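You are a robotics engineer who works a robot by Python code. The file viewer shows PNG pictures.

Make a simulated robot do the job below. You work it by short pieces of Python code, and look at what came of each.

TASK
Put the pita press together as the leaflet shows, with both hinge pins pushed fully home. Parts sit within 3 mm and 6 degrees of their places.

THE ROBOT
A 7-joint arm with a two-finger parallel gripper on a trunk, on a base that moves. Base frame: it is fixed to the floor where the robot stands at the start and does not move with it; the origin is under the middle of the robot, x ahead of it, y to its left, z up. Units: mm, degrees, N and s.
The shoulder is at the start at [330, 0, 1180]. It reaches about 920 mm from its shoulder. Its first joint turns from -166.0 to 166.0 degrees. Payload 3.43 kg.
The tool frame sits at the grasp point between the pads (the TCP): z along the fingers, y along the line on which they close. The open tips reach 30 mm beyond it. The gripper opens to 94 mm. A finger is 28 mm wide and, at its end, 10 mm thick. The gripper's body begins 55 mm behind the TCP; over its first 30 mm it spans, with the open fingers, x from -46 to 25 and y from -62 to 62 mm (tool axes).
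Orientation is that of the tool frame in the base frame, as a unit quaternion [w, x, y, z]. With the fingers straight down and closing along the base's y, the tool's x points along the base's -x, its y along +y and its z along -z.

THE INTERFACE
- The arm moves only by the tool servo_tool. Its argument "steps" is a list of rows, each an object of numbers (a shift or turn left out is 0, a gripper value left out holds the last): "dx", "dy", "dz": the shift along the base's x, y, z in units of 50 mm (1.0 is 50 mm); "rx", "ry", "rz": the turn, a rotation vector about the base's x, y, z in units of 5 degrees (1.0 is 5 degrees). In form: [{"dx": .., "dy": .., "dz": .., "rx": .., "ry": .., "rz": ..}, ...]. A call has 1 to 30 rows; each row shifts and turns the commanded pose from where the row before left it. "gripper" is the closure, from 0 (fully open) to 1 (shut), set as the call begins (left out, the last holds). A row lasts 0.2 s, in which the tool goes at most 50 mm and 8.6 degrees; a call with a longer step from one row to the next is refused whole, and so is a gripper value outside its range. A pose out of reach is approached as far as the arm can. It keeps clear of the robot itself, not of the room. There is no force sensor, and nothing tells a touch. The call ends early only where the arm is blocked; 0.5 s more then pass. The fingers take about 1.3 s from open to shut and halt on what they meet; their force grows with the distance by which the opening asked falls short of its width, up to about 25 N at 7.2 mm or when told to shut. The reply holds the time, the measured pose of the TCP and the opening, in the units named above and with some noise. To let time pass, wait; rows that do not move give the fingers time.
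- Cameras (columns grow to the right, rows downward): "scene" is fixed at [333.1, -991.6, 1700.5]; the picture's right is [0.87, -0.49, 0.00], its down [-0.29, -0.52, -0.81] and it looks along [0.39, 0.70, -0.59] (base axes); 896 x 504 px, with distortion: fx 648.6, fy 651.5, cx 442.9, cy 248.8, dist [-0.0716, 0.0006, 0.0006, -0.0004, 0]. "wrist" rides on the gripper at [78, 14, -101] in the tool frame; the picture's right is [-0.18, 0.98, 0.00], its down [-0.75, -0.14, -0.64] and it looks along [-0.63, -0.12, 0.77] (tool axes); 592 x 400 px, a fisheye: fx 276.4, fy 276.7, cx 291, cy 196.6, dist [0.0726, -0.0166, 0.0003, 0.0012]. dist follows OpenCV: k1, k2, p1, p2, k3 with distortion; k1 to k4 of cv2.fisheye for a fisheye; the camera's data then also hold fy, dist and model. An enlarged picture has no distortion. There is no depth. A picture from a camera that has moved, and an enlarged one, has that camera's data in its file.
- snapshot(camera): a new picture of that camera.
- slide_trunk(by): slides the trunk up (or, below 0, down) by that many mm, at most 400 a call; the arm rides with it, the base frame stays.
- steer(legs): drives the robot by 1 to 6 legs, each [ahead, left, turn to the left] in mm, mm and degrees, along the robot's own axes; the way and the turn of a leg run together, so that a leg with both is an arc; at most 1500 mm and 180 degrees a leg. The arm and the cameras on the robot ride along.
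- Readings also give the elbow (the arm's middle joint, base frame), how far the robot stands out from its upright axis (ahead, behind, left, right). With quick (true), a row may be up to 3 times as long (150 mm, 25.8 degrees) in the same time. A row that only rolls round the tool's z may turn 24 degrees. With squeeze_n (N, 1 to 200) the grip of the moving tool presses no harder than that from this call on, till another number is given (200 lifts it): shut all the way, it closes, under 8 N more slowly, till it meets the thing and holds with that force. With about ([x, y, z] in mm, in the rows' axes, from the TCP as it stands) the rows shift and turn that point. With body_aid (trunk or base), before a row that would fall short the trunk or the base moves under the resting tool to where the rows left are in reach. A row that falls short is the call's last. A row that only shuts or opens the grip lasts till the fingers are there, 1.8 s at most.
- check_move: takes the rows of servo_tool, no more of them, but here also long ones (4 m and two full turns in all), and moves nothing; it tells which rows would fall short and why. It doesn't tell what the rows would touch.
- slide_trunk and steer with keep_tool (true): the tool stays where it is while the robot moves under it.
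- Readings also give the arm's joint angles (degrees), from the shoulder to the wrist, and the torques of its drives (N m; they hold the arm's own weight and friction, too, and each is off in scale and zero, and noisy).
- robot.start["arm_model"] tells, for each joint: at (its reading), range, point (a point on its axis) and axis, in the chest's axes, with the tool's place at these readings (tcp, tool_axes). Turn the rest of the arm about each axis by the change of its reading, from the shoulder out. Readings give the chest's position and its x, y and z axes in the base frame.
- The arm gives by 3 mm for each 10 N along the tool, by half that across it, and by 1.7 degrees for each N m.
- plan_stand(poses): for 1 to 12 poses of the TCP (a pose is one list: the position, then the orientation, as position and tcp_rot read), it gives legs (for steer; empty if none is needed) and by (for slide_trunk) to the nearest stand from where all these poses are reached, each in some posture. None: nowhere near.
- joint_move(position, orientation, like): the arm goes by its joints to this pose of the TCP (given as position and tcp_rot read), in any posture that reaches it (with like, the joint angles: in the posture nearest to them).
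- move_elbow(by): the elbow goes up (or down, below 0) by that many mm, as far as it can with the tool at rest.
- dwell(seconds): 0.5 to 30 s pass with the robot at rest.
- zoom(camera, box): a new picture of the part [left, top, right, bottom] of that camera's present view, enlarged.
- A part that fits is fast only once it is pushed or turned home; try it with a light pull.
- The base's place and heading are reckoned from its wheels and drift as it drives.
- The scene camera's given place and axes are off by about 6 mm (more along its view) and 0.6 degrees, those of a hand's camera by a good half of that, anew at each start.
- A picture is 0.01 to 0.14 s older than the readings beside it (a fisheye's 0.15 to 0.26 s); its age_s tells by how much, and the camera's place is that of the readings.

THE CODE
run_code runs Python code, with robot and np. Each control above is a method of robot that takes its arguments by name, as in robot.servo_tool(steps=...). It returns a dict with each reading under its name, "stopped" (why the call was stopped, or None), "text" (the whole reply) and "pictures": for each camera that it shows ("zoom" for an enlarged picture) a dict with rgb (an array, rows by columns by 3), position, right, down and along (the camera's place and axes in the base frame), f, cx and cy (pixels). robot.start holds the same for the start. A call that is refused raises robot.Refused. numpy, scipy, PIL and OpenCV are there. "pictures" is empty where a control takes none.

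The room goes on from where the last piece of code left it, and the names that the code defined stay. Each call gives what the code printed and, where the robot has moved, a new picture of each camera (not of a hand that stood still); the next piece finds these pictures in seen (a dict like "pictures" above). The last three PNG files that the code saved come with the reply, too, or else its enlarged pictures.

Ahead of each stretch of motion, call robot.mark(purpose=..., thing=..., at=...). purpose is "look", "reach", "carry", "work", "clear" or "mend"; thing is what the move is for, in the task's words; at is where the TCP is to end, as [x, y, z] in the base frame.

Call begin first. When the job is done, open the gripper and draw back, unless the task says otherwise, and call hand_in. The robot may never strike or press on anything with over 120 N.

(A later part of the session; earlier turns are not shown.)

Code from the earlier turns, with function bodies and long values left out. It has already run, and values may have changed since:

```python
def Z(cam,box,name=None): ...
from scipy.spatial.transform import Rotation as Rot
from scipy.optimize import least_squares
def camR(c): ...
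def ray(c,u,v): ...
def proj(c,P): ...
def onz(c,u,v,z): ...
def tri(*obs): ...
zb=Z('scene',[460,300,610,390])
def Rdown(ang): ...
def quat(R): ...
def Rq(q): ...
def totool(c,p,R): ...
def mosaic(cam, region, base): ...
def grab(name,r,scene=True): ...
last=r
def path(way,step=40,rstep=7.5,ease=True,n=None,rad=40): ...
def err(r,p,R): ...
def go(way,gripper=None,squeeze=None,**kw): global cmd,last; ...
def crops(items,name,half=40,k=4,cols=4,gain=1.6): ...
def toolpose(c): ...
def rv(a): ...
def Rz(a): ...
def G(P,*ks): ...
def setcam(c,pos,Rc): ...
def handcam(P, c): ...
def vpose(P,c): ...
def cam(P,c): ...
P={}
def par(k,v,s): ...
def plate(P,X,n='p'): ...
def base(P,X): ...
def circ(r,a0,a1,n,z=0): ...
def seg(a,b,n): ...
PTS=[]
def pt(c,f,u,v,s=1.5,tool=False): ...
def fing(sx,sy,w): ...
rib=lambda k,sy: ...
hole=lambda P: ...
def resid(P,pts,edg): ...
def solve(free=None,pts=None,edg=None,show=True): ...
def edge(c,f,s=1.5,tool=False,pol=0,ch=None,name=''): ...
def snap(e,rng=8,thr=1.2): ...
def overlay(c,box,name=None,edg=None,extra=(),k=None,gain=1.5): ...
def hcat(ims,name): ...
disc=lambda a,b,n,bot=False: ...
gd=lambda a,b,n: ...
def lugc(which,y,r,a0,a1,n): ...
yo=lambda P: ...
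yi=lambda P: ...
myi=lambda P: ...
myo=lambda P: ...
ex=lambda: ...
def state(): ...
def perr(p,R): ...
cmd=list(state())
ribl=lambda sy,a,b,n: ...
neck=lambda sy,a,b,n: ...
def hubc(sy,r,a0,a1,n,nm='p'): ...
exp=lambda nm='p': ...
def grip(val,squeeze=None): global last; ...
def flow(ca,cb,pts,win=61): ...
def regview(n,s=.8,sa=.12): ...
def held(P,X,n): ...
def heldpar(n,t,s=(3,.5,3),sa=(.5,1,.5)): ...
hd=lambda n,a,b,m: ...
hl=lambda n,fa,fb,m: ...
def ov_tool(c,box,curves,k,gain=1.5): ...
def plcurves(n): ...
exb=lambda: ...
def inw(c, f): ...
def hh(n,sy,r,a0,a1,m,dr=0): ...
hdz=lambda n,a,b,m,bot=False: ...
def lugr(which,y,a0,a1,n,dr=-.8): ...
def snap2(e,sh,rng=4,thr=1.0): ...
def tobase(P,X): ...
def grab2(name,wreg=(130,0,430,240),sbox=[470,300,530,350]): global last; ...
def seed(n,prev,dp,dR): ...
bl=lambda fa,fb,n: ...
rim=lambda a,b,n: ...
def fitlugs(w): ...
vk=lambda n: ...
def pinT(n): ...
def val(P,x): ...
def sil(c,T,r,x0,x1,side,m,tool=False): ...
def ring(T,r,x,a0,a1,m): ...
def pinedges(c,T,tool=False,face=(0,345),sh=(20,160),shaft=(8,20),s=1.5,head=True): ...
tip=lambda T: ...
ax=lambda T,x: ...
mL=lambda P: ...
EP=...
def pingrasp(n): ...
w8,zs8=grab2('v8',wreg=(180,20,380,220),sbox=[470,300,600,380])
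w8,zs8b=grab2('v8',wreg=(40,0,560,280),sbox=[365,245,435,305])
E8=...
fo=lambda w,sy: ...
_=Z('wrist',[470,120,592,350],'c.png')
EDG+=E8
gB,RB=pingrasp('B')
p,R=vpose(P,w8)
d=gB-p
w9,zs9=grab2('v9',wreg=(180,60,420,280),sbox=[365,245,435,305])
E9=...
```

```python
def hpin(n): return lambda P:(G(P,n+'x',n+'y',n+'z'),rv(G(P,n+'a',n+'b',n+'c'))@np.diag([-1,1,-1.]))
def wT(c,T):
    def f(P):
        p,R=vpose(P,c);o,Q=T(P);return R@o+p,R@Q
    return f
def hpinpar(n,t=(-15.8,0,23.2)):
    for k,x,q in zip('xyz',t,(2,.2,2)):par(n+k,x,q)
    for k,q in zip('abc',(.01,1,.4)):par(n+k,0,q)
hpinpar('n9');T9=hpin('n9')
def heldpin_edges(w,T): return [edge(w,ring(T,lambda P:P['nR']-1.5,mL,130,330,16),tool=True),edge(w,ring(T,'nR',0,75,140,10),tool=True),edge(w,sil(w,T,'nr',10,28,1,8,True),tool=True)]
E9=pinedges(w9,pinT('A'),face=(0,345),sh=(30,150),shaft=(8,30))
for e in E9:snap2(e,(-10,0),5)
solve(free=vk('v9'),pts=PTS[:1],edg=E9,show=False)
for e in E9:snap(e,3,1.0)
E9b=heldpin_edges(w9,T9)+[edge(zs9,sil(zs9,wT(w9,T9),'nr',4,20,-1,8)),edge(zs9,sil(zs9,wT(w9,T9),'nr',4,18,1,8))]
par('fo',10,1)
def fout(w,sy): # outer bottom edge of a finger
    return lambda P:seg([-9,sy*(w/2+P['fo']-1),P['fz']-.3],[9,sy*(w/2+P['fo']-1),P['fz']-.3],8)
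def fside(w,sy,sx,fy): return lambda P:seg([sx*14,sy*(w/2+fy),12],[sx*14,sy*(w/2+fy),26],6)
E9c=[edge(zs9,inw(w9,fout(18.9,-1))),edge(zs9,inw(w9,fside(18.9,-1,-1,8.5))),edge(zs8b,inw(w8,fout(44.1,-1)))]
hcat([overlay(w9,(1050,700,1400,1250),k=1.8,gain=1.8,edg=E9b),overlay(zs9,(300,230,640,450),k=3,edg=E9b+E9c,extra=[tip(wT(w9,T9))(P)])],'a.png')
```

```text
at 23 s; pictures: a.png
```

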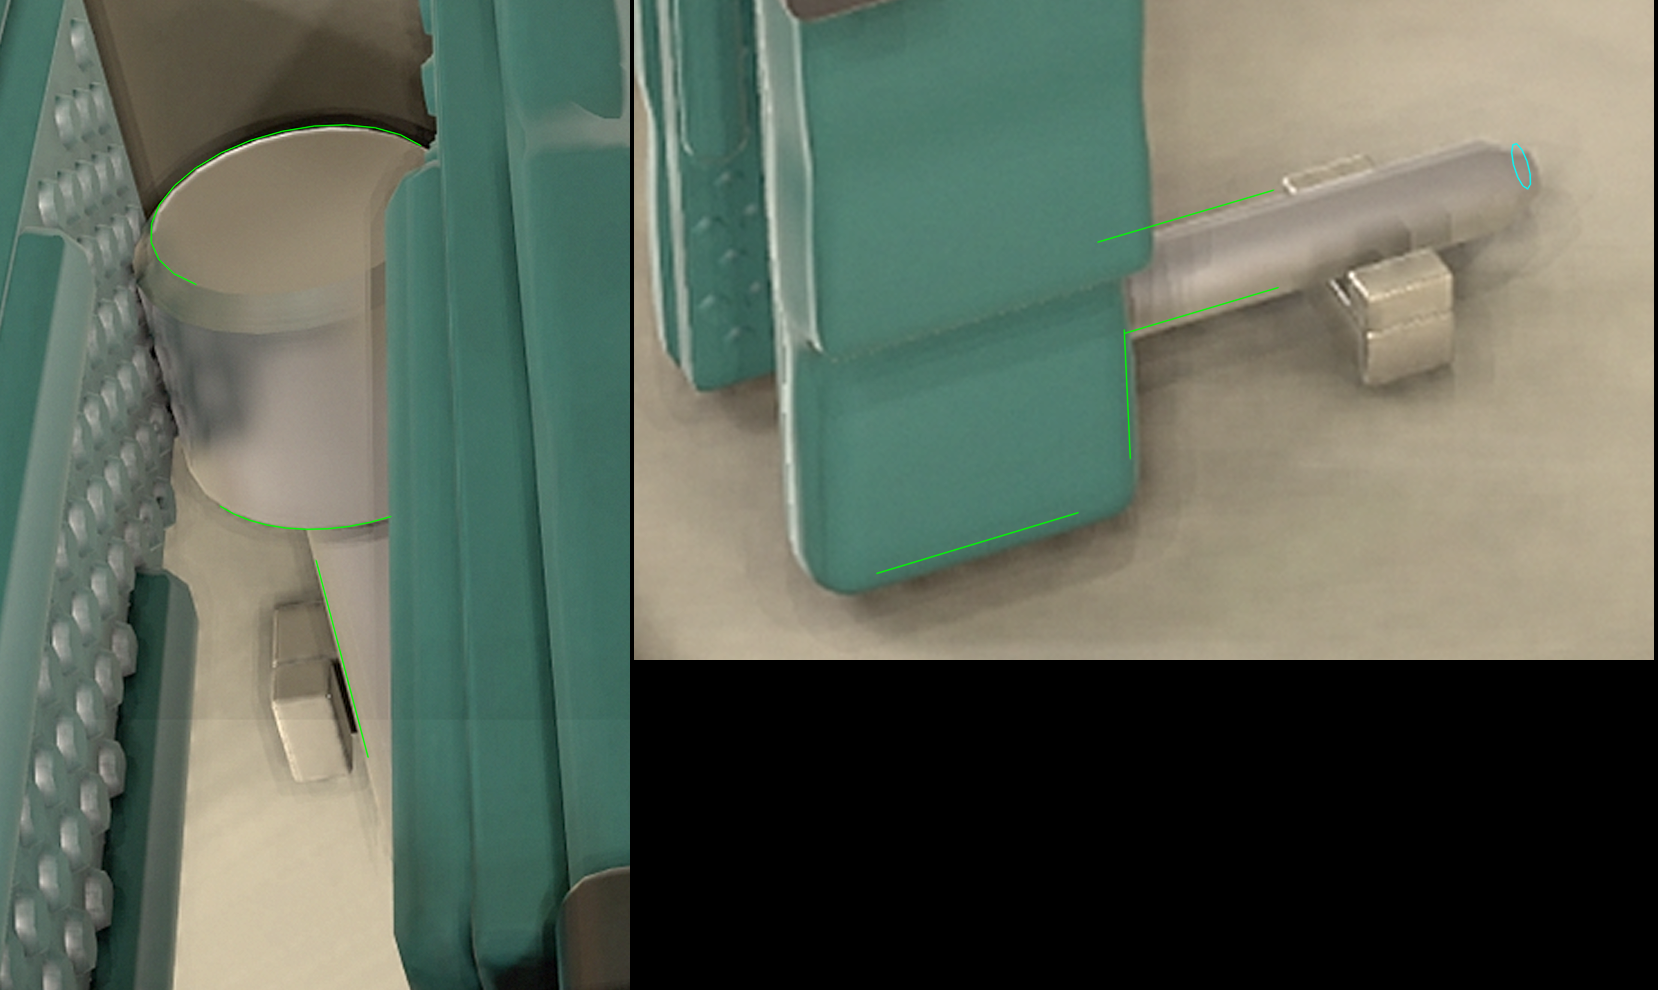

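```python
CON=[]
_resid=resid
def resid(P,pts,edg): return np.concatenate([_resid(P,pts,edg)]+[np.atleast_1d(f(P)) for f in CON])
CON.append(lambda P:[(wT(w9,T9)(P)[0][2]-P['Bz'])/.3,wT(w9,T9)(P)[1][2,0]/np.radians(.4),(P['Az']-P['Bz'])/.1])
E9b[3]=edge(zs9,sil(zs9,wT(w9,T9),'nr',12,22,-1,8));E9b[4]=edge(zs9,sil(zs9,wT(w9,T9),'nr',10,18,1,8))
for e,sh in zip(E9b+E9c,[(0,1),(0,0),(0,0),(1,2),(1,2),(1,3),(2,0),(0,1)]):snap2(e,sh,3,.7)
pt(zs9,ax(wT(w9,T9),'nl'),300+(1529-634)/3,230+172/3,1.5)
solve(edg=EDG+E9+E9b+E9c,show=False)
print(G(P,*vk('n9')),P['fo'],G(P,'hx','hy','hz'),G(P,'bx','by','bz','ba','H1','L1','Bz'))
p,R=vpose(P,w9);print(p,np.degrees(Rot.from_matrix(R@RB.T).as_rotvec()),cmd[0])
EDG+=E9+E9b+E9c
def pinpose(T,which,gap):
    """TCP pose that puts the held pin on the hole's axis, shoulder gap mm from the lug's face"""
    x=P['L1'] if which==1 else -P['L2'];o=base(P,[x,P['yo']+gap,P['H%d'%which]])[0];Q=Rz(P['ba']-90)
    ot,Qt=T(P);R=Q@Qt.T;return o-R@ot,R
pp,Rpp=pinpose(T9,1,41.5+7);print(pp,np.degrees(Rot.from_matrix(Rpp@Rdown(P['ba']+90).T).as_rotvec()))
hcat([overlay(w9,(1050,700,1400,1250),k=1.4,gain=1.8,edg=E9b),overlay(zs9,(300,230,640,450),k=3,edg=E9b+E9c,extra=[tip(wT(w9,T9))(P)])],'a.png')
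```

```text
[-15.85  -0.04  23.21  -0.    -0.2    0.16] 10.628053747235668 [-2.54  4.02  4.48] [ 903.47 -309.89  820.22  124.88   11.37   96.13  813.39]
[749.29 -21.78 836.9 ] [ 0.32 -0.01 -0.3 ] [749.78 -22.11 836.8 ]
[ 778.62 -279.74  854.86] [-0.11  0.16  0.16]
at 23 s; pictures: a.png
```

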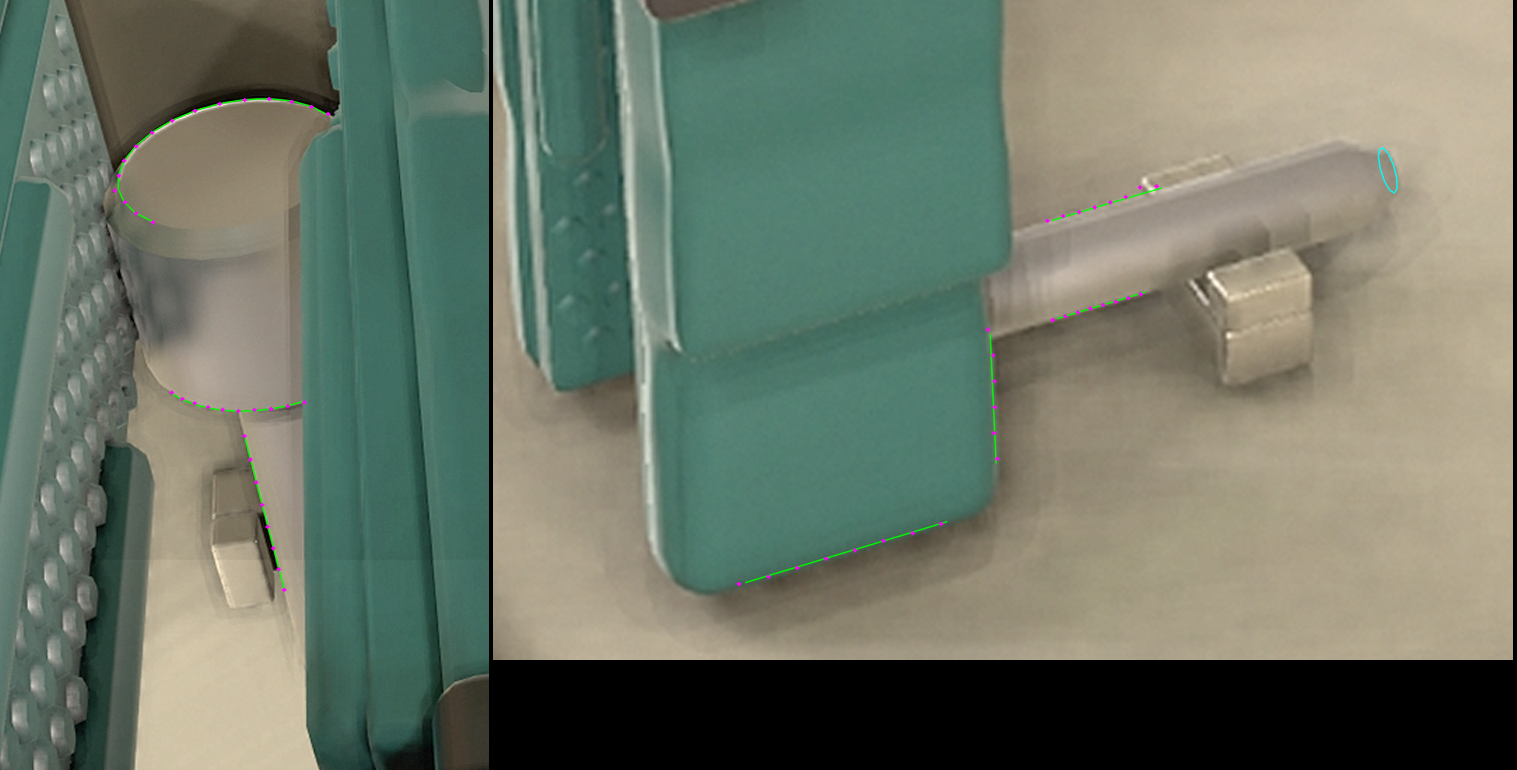

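```python
def basecurves():
    L=[base(P,circ(P['pr'],0,360,90,3.9)),base(P,circ(76,0,360,90,-10))]+[lugc(k,y,'lr',-20,200,30)(P) for k in(1,2) for y in(yo,yi)]+[lugc(k,yo,'hr',0,360,30)(P) for k in(1,2)]
    for x0,x1 in((72,107),(-72,-107)):
        for z in(-5,-15): L.append(base(P,seg([x0,21,z],[x1,21,z],10)))
    return L
w=robot.snapshot(camera='wrist')['pictures']['wrist'];w=dict(w)
def preview(p,R):
    es=[edge(w,(lambda X:(lambda P:(X-p)@R))(X),tool=True) for X in basecurves()];return overlay(w,(100,80,460,320),edg=es,k=2.2)
hcat([preview(pp,Rpp),preview(*pinpose(T9,1,41.5+2))],'a.png')
```

```text
at 23 s; pictures: a.png
```

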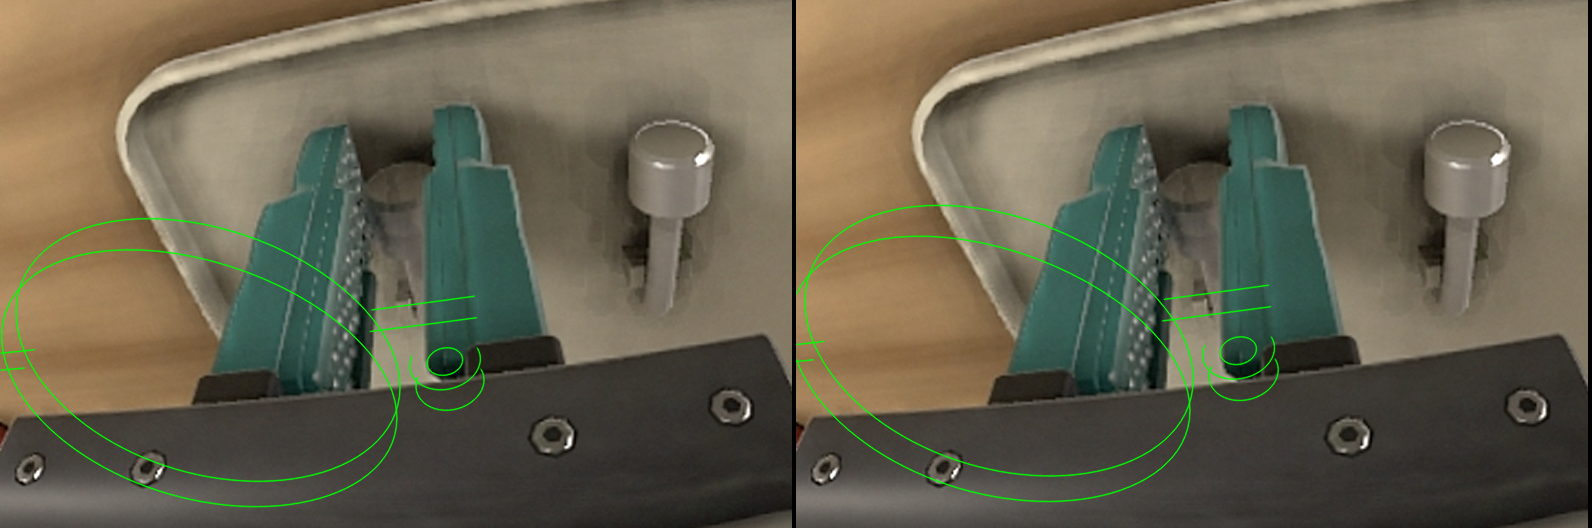

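```python
pp,Rpp=pinpose(T9,1,41.5+5);u=Rz(P['ba']-90)[:,0]
robot.mark(purpose='carry',thing='first hinge pin',at=pp.tolist())
r=go([(cmd[0]+[0,0,40],cmd[1]),(pp-u*38+[0,0,14],Rpp),(pp-u*22,Rpp),(pp,Rpp)],step=28,rad=22)
w10,zs10=grab2('v10',wreg=(80,120,360,280),sbox=[425,285,555,365])
overlay(w10,(200,650,1500,1400),'a.png',k=1.2,gain=1.8,edg=heldpin_edges(w10,T9),extra=basecurves());overlay(zs10,(0,0,896,506),'b.png',k=1.5,extra=[inw(w10,fout(18.9,-1))(P),tip(wT(w10,T9))(P)]);
```

```text
t 25.4 rows 15 stopped None pos [745.9, -267.8, 869.3] err ([-34.36, 10.8, 14.44], [0.11, 0.2, -5.02]) w 18.9 
 q [80.3, 117.7, -130.9, 128.8, -89.9, 42.4, -172.4] tau [-0.43, 14.17, 8.06, -0.09, 0.86, -0.17, 0.36] elbow [590.0, -424.5, 1320.6] chest [505.8, -94.2, 1169.4]
at 25 s; pictures: scene, wrist, a.png, b.png
```

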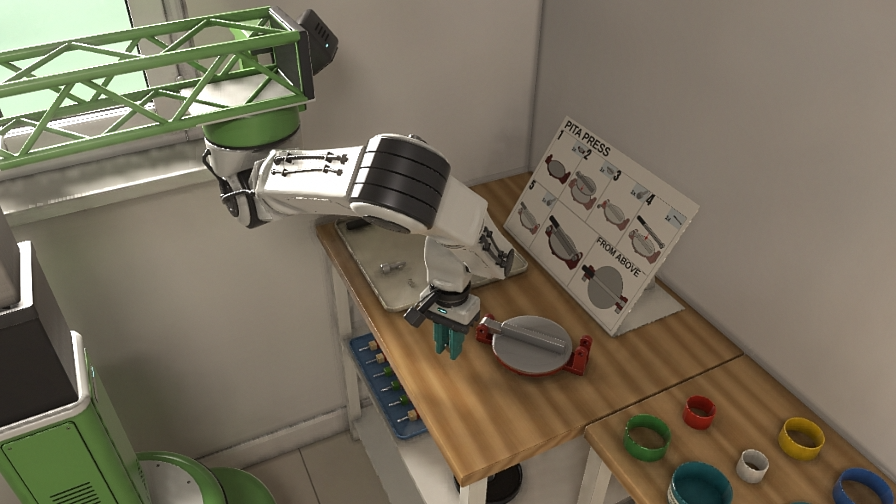

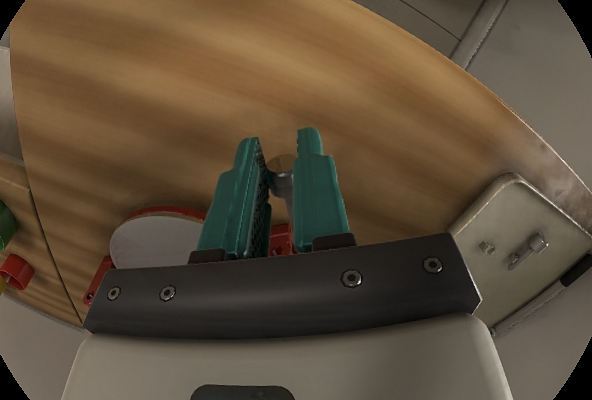

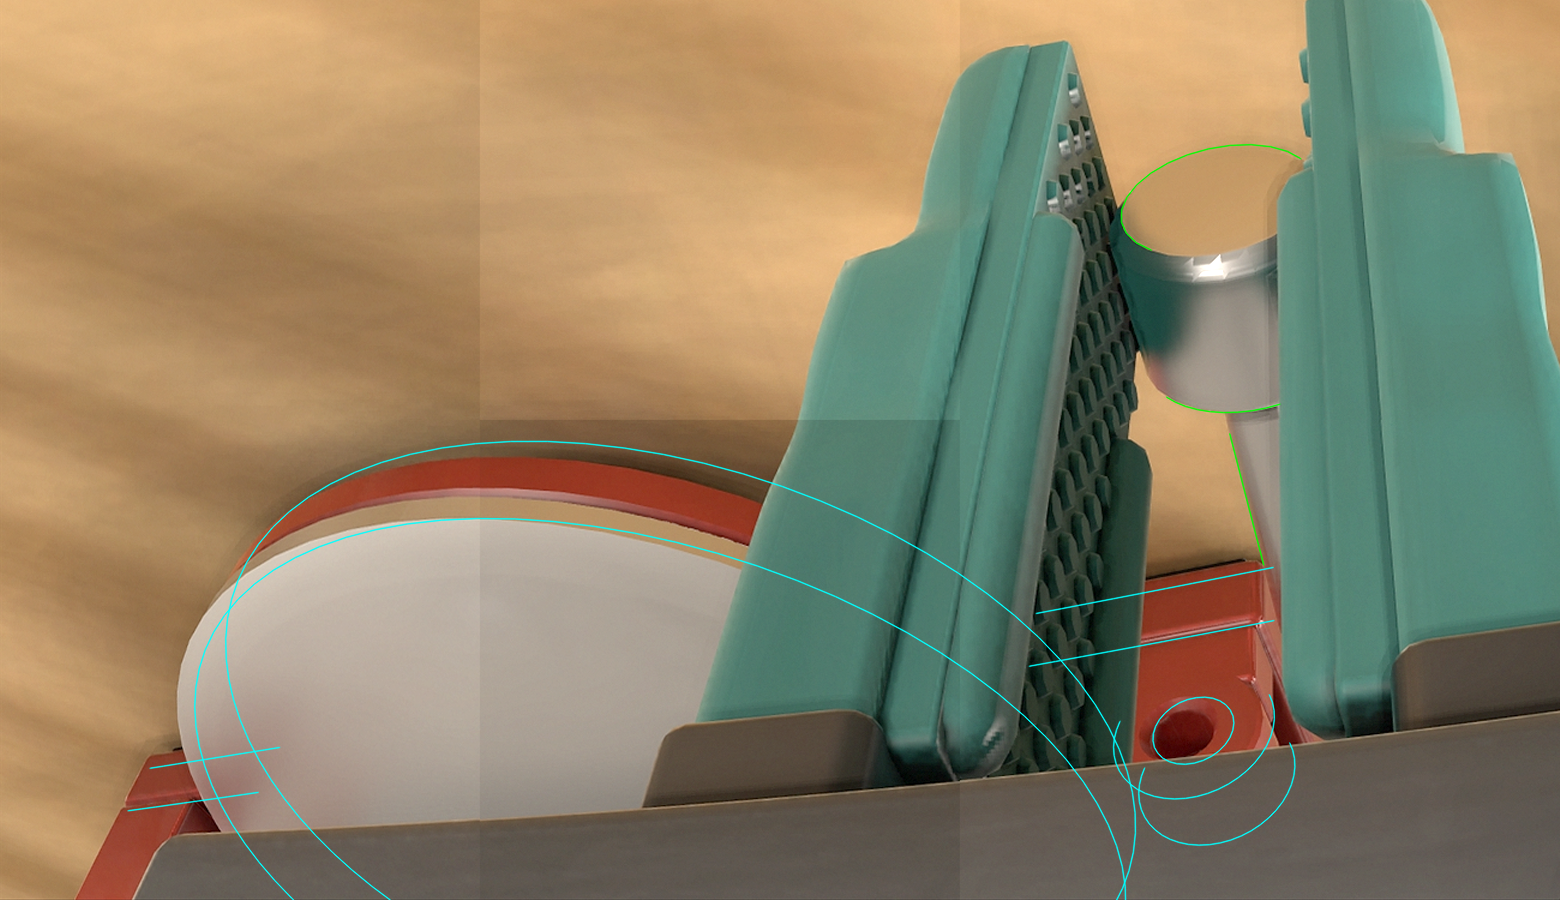

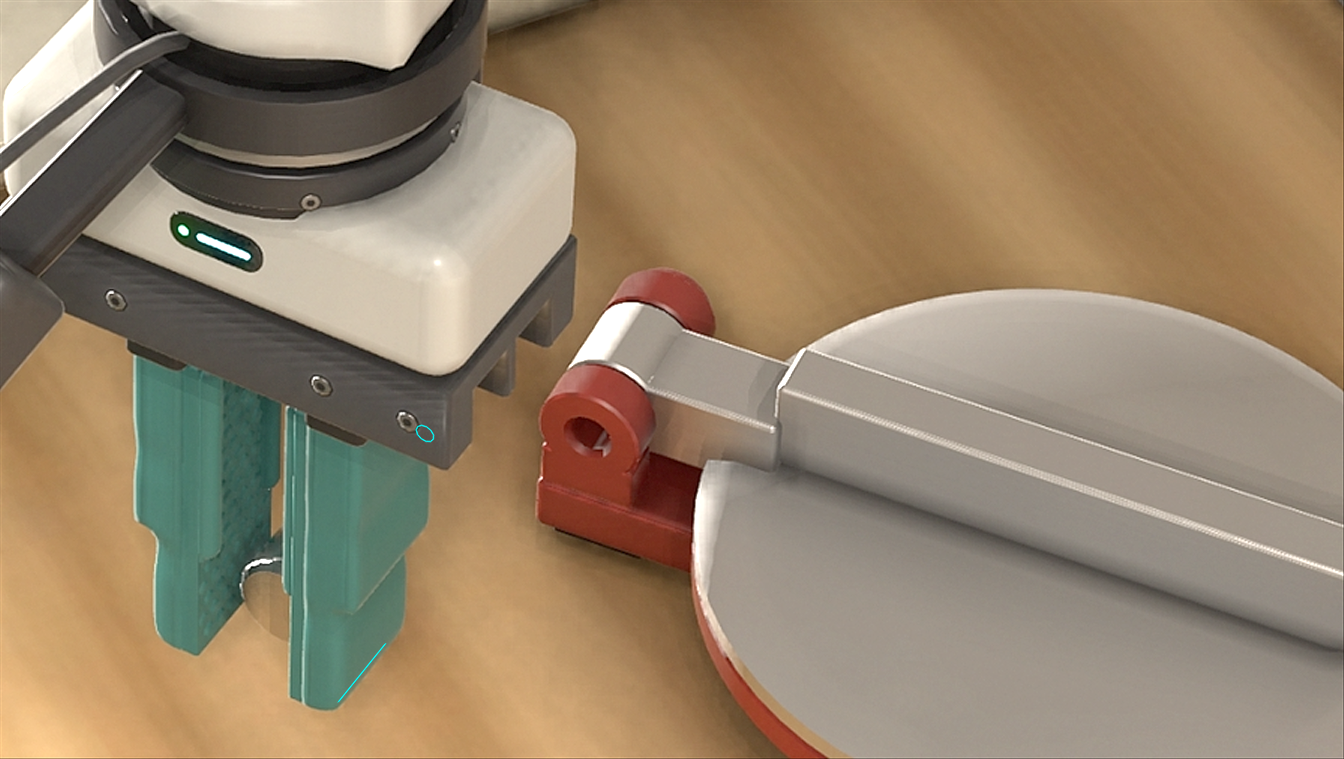

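```python
print(last['text'])
AM=robot.start['arm_model'];AT=np.array(AM['at']);RG=np.array(AM['range'])
def fk(q):
    R=np.eye(3);t=np.zeros(3);pts=[]
    for i in range(7):
        a=np.array(AM['axis'][i]);p=np.array(AM['point'][i]);pts.append(R@p+t);Q=rv(a/np.linalg.norm(a)*(q[i]-AT[i]))
        t=t+R@(p-Q@p);R=R@Q
    return R@np.array(AM['tcp'])+t,R@np.array(AM['tool_axes']).T,np.array(pts)
print(fk(last['joint angles'])[0]+last['chest position'])
def ik(p,R,chest,q0,ez=None,cyaw=0.3):
    Rc=Rz(cyaw);p=Rc.T@(np.array(p)-chest);R=Rc.T@R
    def f(q):
        a,b,pts=fk(q);r=[a-p,np.degrees(Rot.from_matrix(b@R.T).as_rotvec())*5,(q-q0)*1e-3]
        if ez is not None:r.append([(pts[3][2]-ez)*.3])
        return np.concatenate(r)
    s=least_squares(f,q0);return s.x,np.abs(s.fun[:6]).max(),Rc@fk(s.x)[2][3]+chest
ch=np.array(last['chest position']);q0=np.array(last['joint angles'])
p2,R2=pinpose(T9,2,46.5);p2h,_=pinpose(T9,2,0);p1h,_=pinpose(T9,1,0)
for nm,p in(('pin1',pp),('pin1home',p1h),('pin2',p2),('pin2home',p2h)):
    for dy in(0,-150,-250):
        for ez in(-80,0,80,160):
            q,e,el=ik(p,Rpp,ch+[0,dy,0],q0,ez);print(nm,dy,ez,q.round(0),round(e,1),el.round(0))
```

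```text
t: 25.4
position: [745.9, -267.8, 869.3]
tcp_rot: [-0.003, -0.259, 0.966, 0.001]
width: 18.9
joint angles: [80.3, 117.7, -130.9, 128.8, -89.9, 42.4, -172.4]
joint torques: [-0.43, 14.17, 8.06, -0.09, 0.86, -0.17, 0.36]
elbow: [590.0, -424.5, 1320.6]
out of reach, approached as far as the arm can: row 12 (row 12: the arm would meet the robot's body; short by 23.0 mm and 3.0 degrees)
joints allow a turn about the tool's z of: [340.0, 0.0]
trunk travel left (down, up): [-365.0, 245.0]
robot x, y, heading: [175.5, -95.0, -0.1]
stands out: [672.0, 450.0, 340.0, 412.0]
chest position: [505.8, -94.2, 1169.4]
chest axes: [[1.0, -0.0056, -0.0001], [0.0056, 1.0, 0.0002], [0.0001, -0.0002, 1.0]]
[ 746.31 -268.02  871.16]
pin1 0 -80 [  96.   79. -101.  122. -106.   87. -187.] 0.0 [ 505. -458. 1089.]
pin1 0 0 [  92.   92. -111.  122. -100.   72. -183.] 0.0 [ 532. -466. 1169.]
pin1 0 80 [  85.  105. -122.  122.  -93.   55. -181.] 0.0 [ 574. -452. 1249.]
pin1 0 160 [  71.  120. -140.  122.  -83.   34. -182.] 0.0 [ 638. -404. 1329.]
pin1 -150 -80 [  73.   79. -105.  132. -108.   87. -154.] 0.0 [ 648. -579. 1089.]
pin1 -150 0 [  68.   92. -112.  132. -104.   72. -149.] 0.0 [ 681. -573. 1169.]
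pin1 -150 80 [  60.  105. -122.  131. -100.   56. -145.] 0.0 [ 717. -541. 1249.]
pin1 -150 160 [  46.  120. -138.  131.  -95.   36. -140.] 0.0 [ 758. -467. 1329.]
pin1 -250 -80 [  52.   79. -104.  131. -108.   87. -134.] 0.0 [ 758. -607. 1089.]
pin1 -250 0 [  47.   92. -112.  131. -103.   72. -129.] 0.0 [ 786. -590. 1169.]
pin1 -250 80 [  39.  105. -122.  130.  -99.   56. -125.] 0.0 [ 808. -547. 1249.]
pin1 -250 160 [  25.  120. -138.  130.  -94.   36. -122.] 0.0 [ 820. -465. 1329.]
pin1home 0 -80 [  88.   79. -100.  119. -105.   87. -182.] 0.0 [ 560. -454. 1089.]
pin1home 0 0 [  83.   92. -110.  119.  -98.   72. -178.] 0.0 [ 586. -458. 1169.]
pin1home 0 80 [  76.  105. -122.  118.  -91.   55. -177.] 0.0 [ 624. -439. 1249.]
pin1home 0 160 [  63.  120. -141.  119.  -78.   34. -180.] 0.0 [ 680. -383. 1329.]
pin1home -150 -80 [  65.   79. -102.  126. -106.   87. -152.] 0.0 [ 694. -556. 1089.]
pin1home -150 0 [  60.   92. -111.  125. -101.   72. -148.] 0.0 [ 722. -548. 1169.]
pin1home -150 80 [  53.  105. -122.  125.  -95.   56. -145.] 0.0 [ 751. -513. 1249.]
pin1home -150 160 [  40.  120. -139.  125.  -87.   35. -145.] 0.0 [ 781. -438. 1329.]
pin1home -250 -80 [  46.   79. -102.  123. -106.   87. -136.] 0.0 [ 784. -579. 1089.]
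pin1home -250 0 [  42.   92. -111.  123. -100.   72. -132.] 0.0 [ 808. -563. 1169.]
pin1home -250 80 [  34.  105. -122.  123.  -93.   55. -130.] 0.0 [ 824. -522. 1249.]
pin1home -250 160 [  21.  120. -140.  123.  -84.   34. -131.] 0.0 [ 828. -442. 1329.]
pin2 0 -80 [  87.   77.  -88.   86. -103.   91. -217.] 0.0 [ 561. -454. 1089.]
pin2 0 0 [  85.   91. -106.   85.  -87.   75. -215.] 0.0 [ 573. -461. 1169.]
pin2 0 80 [  79.  106. -125.   86.  -69.   58. -219.] 0.0 [ 605. -445. 1249.]
pin2 0 160 [  63.  121. -158.   91.  -34.   37. -238.] 0.0 [ 670. -388. 1329.]
pin2 -150 -80 [  81.   78.  -93.  104. -103.   91. -191.] 0.0 [ 602. -596. 1089.]
pin2 -150 0 [  78.   91. -105.  104.  -92.   75. -189.] 0.0 [ 617. -600. 1169.]
pin2 -150 80 [  73.  105. -119.  104.  -81.   59. -190.] 0.0 [ 644. -581. 1249.]
pin2 -150 160 [  62.  120. -141.  106.  -62.   39. -199.] 0.0 [ 688. -527. 1329.]
pin2 -250 -80 [  71.   78.  -94.  111. -103.   91. -174.] 0.0 [ 661. -673. 1089.]
pin2 -250 0 [  68.   91. -105.  111.  -94.   76. -172.] 0.0 [ 679. -674. 1169.]
pin2 -250 80 [  63.  105. -118.  111.  -84.   59. -172.] 0.0 [ 702. -651. 1249.]
pin2 -250 160 [  52.  120. -137.  112.  -69.   40. -178.] 0.0 [ 734. -592. 1329.]
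pin2home 0 -80 [  81.   77.  -88.   82. -103.   91. -214.] 0.0 [ 601. -446. 1089.]
pin2home 0 0 [  79.   92. -106.   82.  -86.   75. -212.] 0.0 [ 613. -451. 1169.]
pin2home 0 80 [  73.  106. -127.   83.  -66.   57. -217.] 0.0 [ 643. -431. 1249.]
pin2home 0 160 [  56.  121. -162.   89.  -27.   36. -238.] 0.0 [ 707. -365. 1329.]
pin2home -150 -80 [  73.   78.  -92.   99. -102.   91. -189.] 0.0 [ 646. -580. 1089.]
pin2home -150 0 [  71.   91. -105.   99.  -91.   75. -187.] 0.0 [ 661. -583. 1169.]
pin2home -150 80 [  66.  105. -120.   99.  -78.   59. -189.] 0.0 [ 686. -561. 1249.]
pin2home -150 160 [  53.  120. -144.  101.  -55.   38. -200.] 0.0 [ 725. -500. 1329.]
pin2home -250 -80 [  63.   78.  -93.  105. -102.   91. -173.] 0.0 [ 703. -650. 1089.]
pin2home -250 0 [  61.   91. -105.  104.  -92.   75. -171.] 0.0 [ 719. -650. 1169.]
pin2home -250 80 [  56.  105. -119.  105.  -81.   59. -172.] 0.0 [ 739. -624. 1249.]
pin2home -250 160 [  44.  120. -140.  106.  -62.   39. -181.] 0.0 [ 765. -559. 1329.]
at 25 s; pictures: none, as the robot has not moved
```

```python
for nm,p,R,qq in(('pin1',pp,Rpp,q0),('lever',[900,222,845],Rdown(-3),[20,85,-100,90,-90,80,80]),('pinA',[753,42,837],Rdown(-3),[40,85,-110,130,-100,80,90]),('leverplace',[920,-335,880],Rdown(-55),[70,85,-105,100,-90,80,70]),('pin2',p2,Rdown(35),[70,85,-105,100,-90,80,0])):
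    for ez in(0,120):
        q,e,el=ik(p,R,ch+[0,-110,0],np.array(qq,float),ez);print(nm,ez,q.round(0),round(e,1),el.round(0))
robot.mark(purpose='carry',thing='first hinge pin',at=pp.tolist())
r=robot.steer(legs=[[0,-110,0]],keep_tool=True);last=r;print(r['text'])
```

```text
pin1 0 [  75.   92. -112.  130. -103.   72. -158.] 0.0 [ 635. -554. 1169.]
pin1 120 [  62.  112. -129.  130.  -96.   47. -152.] 0.0 [ 698. -501. 1289.]
lever 0 [ -13.   92. -116.   67.  -76.   67.   80.] 0.0 [ 858.  -83. 1169.]
lever 120 [ -38.  114. -176.   77.   -6.   37.   48.] 0.0 [ 780.   18. 1289.]
pinA 0 [  11.   92. -113.  118.  -99.   68.  112.] 0.0 [ 877. -236. 1169.]
pinA 120 [  -4.  113. -135.  118.  -86.   41.  114.] 0.0 [ 855. -152. 1289.]
leverplace 0 [  69.   91. -105.  103.  -92.   75.   89.] 0.0 [ 673. -537. 1169.]
leverplace 120 [  59.  112. -128.  104.  -72.   50.   85.] 0.0 [ 712. -491. 1289.]
pin2 0 [  81.   91. -105.  100.  -91.   75.  -16.] 0.0 [ 599. -565. 1169.]
pin2 120 [  71.  112. -130.  101.  -70.   49.  -21.] 0.0 [ 648. -528. 1289.]
t: 28.1
position: [746.8, -269.8, 870.1]
tcp_rot: [-0.003, -0.259, 0.966, 0.001]
width: 18.7
joint angles: [63.8, 113.3, -126.0, 137.0, -99.1, 49.1, -141.5]
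joint torques: [0.12, 12.74, 7.6, -0.08, 0.91, -0.24, 0.31]
elbow: [684.4, -506.8, 1294.2]
trunk travel left (down, up): [-365.0, 245.0]
robot x, y, heading: [171.0, -199.8, 0.1]
stands out: [684.0, 450.0, 323.0, 384.0]
chest position: [505.2, -207.0, 1168.6]
chest axes: [[1.0, -0.0046, -0.0002], [0.0046, 1.0, 0.0002], [0.0002, -0.0002, 1.0]]
at 28 s; pictures: scene, wrist
```

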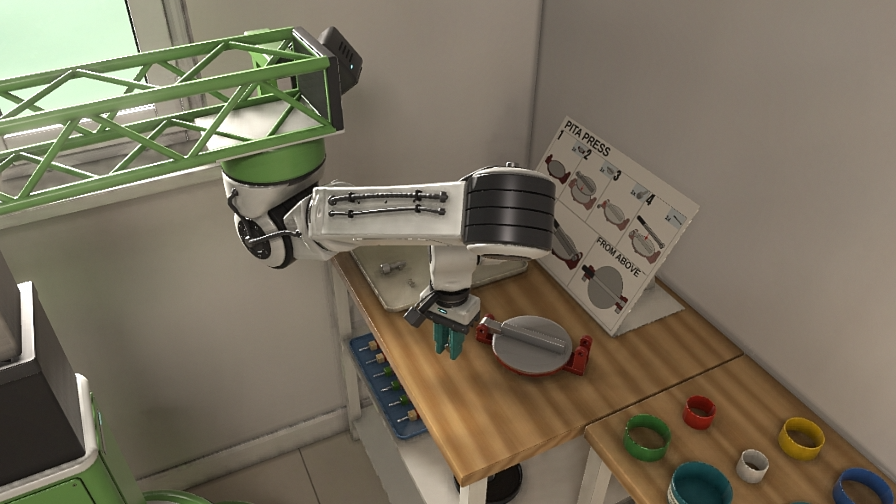

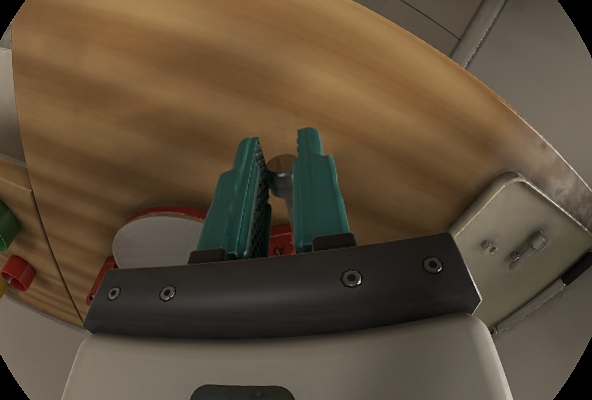

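```python
par('ox',0,3);par('oy',0,3);par('oa',0,.3)
OC=np.array([850,-280,0.])
def odo(P,p,R):
    Q=Rz(P['oa']);return Q@(p-OC)+OC+[P['ox'],P['oy'],0],Q@R
def unodo(P,p,R):
    Q=Rz(-P['oa']);return Q@(p-OC-[P['ox'],P['oy'],0])+OC,Q@R
_vpose=vpose
def vpose(P,c):
    p,R=_vpose(P,c)
    return odo(P,p,R) if int(c.get('vn','v0')[1:])>=11 else (p,R)
w11,zs11=grab2('v11',wreg=(60,120,560,280),sbox=[425,285,555,365])
for k,a,b in[('qx',-.5,1),('qy',.7,1),('qa',0,.5),('fy',21,1),('fzb',-16,2),('fzt',-5,2),('fx1',107,2),('rr',75.5,1),('rzb',-9,2)]:par(k,a,b)
def placed(P,X): return base(P,np.atleast_2d(X)@Rz(P['qa']).T+[P['qx'],P['qy'],P['pt']+P['qz']])
par('qz',0.3,.5)
pdisc=lambda a,b,n,bot=False:(lambda P:placed(P,circ(P['pr'],a,b,n,-P['pt'] if bot else 0)))
footc=lambda z:(lambda P:base(P,[P['fx1'],P['fy'],P[z]]))
crops([(c,*proj(cam(P,c),f(P))[0],n) for c in(w10,w11,zs11) for n,f in(('hole',lugc(1,yo,0,0,0,1)),('footb',footc('fzb')),('foott',footc('fzt')))],'a.png',half=50,k=4,cols=3)
overlay(w11,(200,650,2600,1400),'b.png',k=.75,gain=1.8,edg=pinedges(w11,pinT('A')),extra=basecurves());
```

```text
at 28 s; pictures: a.png, b.png
```

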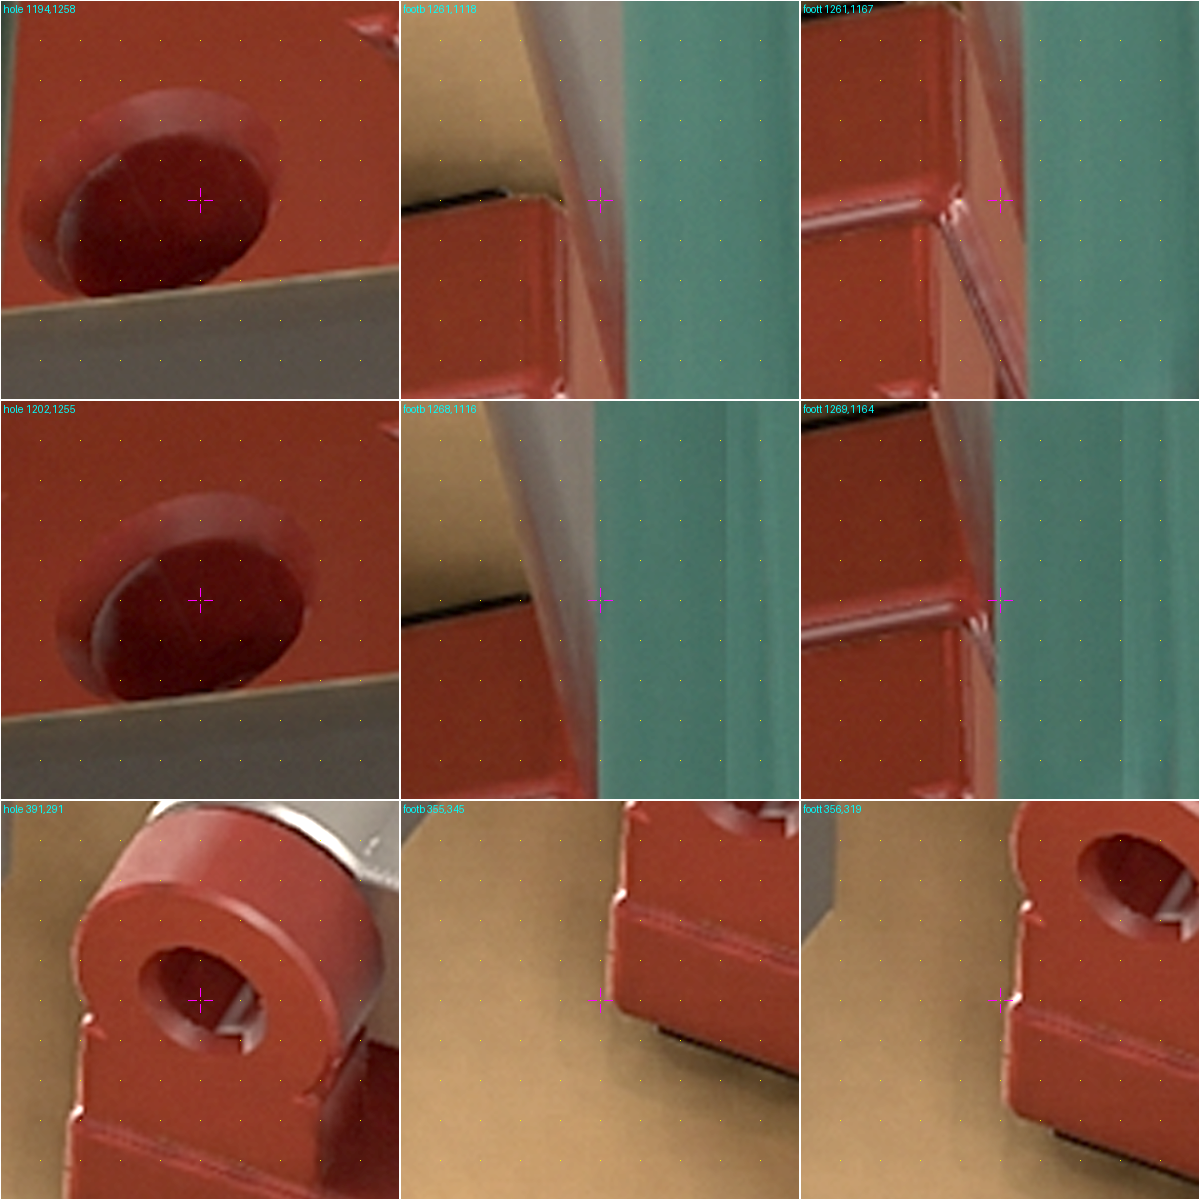

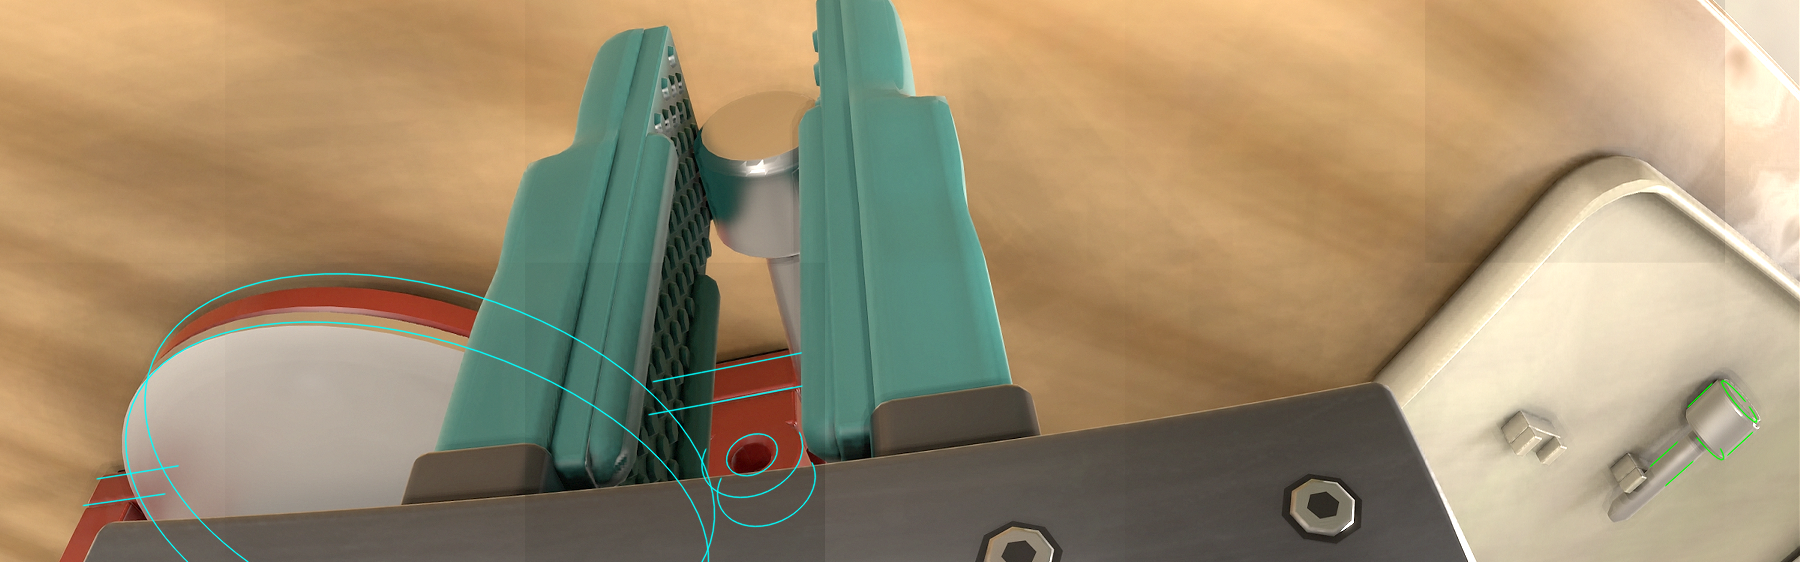

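```python
pt(w10,lugc(1,yo,0,0,0,1),1181.5,1257.3,1.5);pt(w11,lugc(1,yo,0,0,0,1),1198.5,1255.2,1.5)
P['fzb']=-16.5;P['rzb']=-8;P['fx1']=106.5
solve(free=vk('v10')+['ox','oy'],pts=PTS[-2:],edg=[])
footl=lambda z,a,b,n=6:(lambda P:base(P,seg([a,P['fy'],P[z]],[b,P['fy'],P[z]],n)))
def baseE(w,a0=100,a1=185): return [edge(w,pdisc(a0,a1,24)),edge(w,rim(a0+2,150,16),ch='red'),edge(w,footl('fzb',90,101),ch='red')]
E10=baseE(w10)+baseE(w11)+pinedges(w11,pinT('A'),face=None,sh=None)
E10s=[edge(zs8,pdisc(175,330,40)),edge(zs8,pdisc(50,140,25,True)),edge(zs8,pdisc(15,45,8)),edge(zb,rim(40,150,30),ch='red'),edge(zb,footl('fzb',80,103),ch='red'),edge(zb,footl('fzb',-103,-80),ch='red')]
def fingS(z,w,wd=18.9): return [edge(z,inw(w,fout(wd,-1))),edge(z,inw(w,lambda P:seg([-5,wd/2+P['fg'],P['fz']],[12,wd/2+P['fg'],P['fz']],6))),edge(z,inw(w,lambda P:seg([P['fw'],-wd/2-P['fg'],12],[P['fw'],-wd/2-P['fg'],28],6)))]
E10s+=fingS(zs10,w10)+fingS(zs11,w11)
overlay(w11,(200,900,1400,1400),'a.png',k=1.3,gain=1.8,edg=E10)
hcat([overlay(zs11,(60,320,320,500),k=3,edg=E10s),overlay(zb,(90,200,790,450),k=1.2,edg=E10s)],'b.png');overlay(zs8,(60,60,800,500),'c.png',k=1.6,edg=E10s);
```

```text
rms 0.64 ox=-0.14(0.35) oy=0.47(0.24)
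at 28 s; pictures: a.png, b.png, c.png
```

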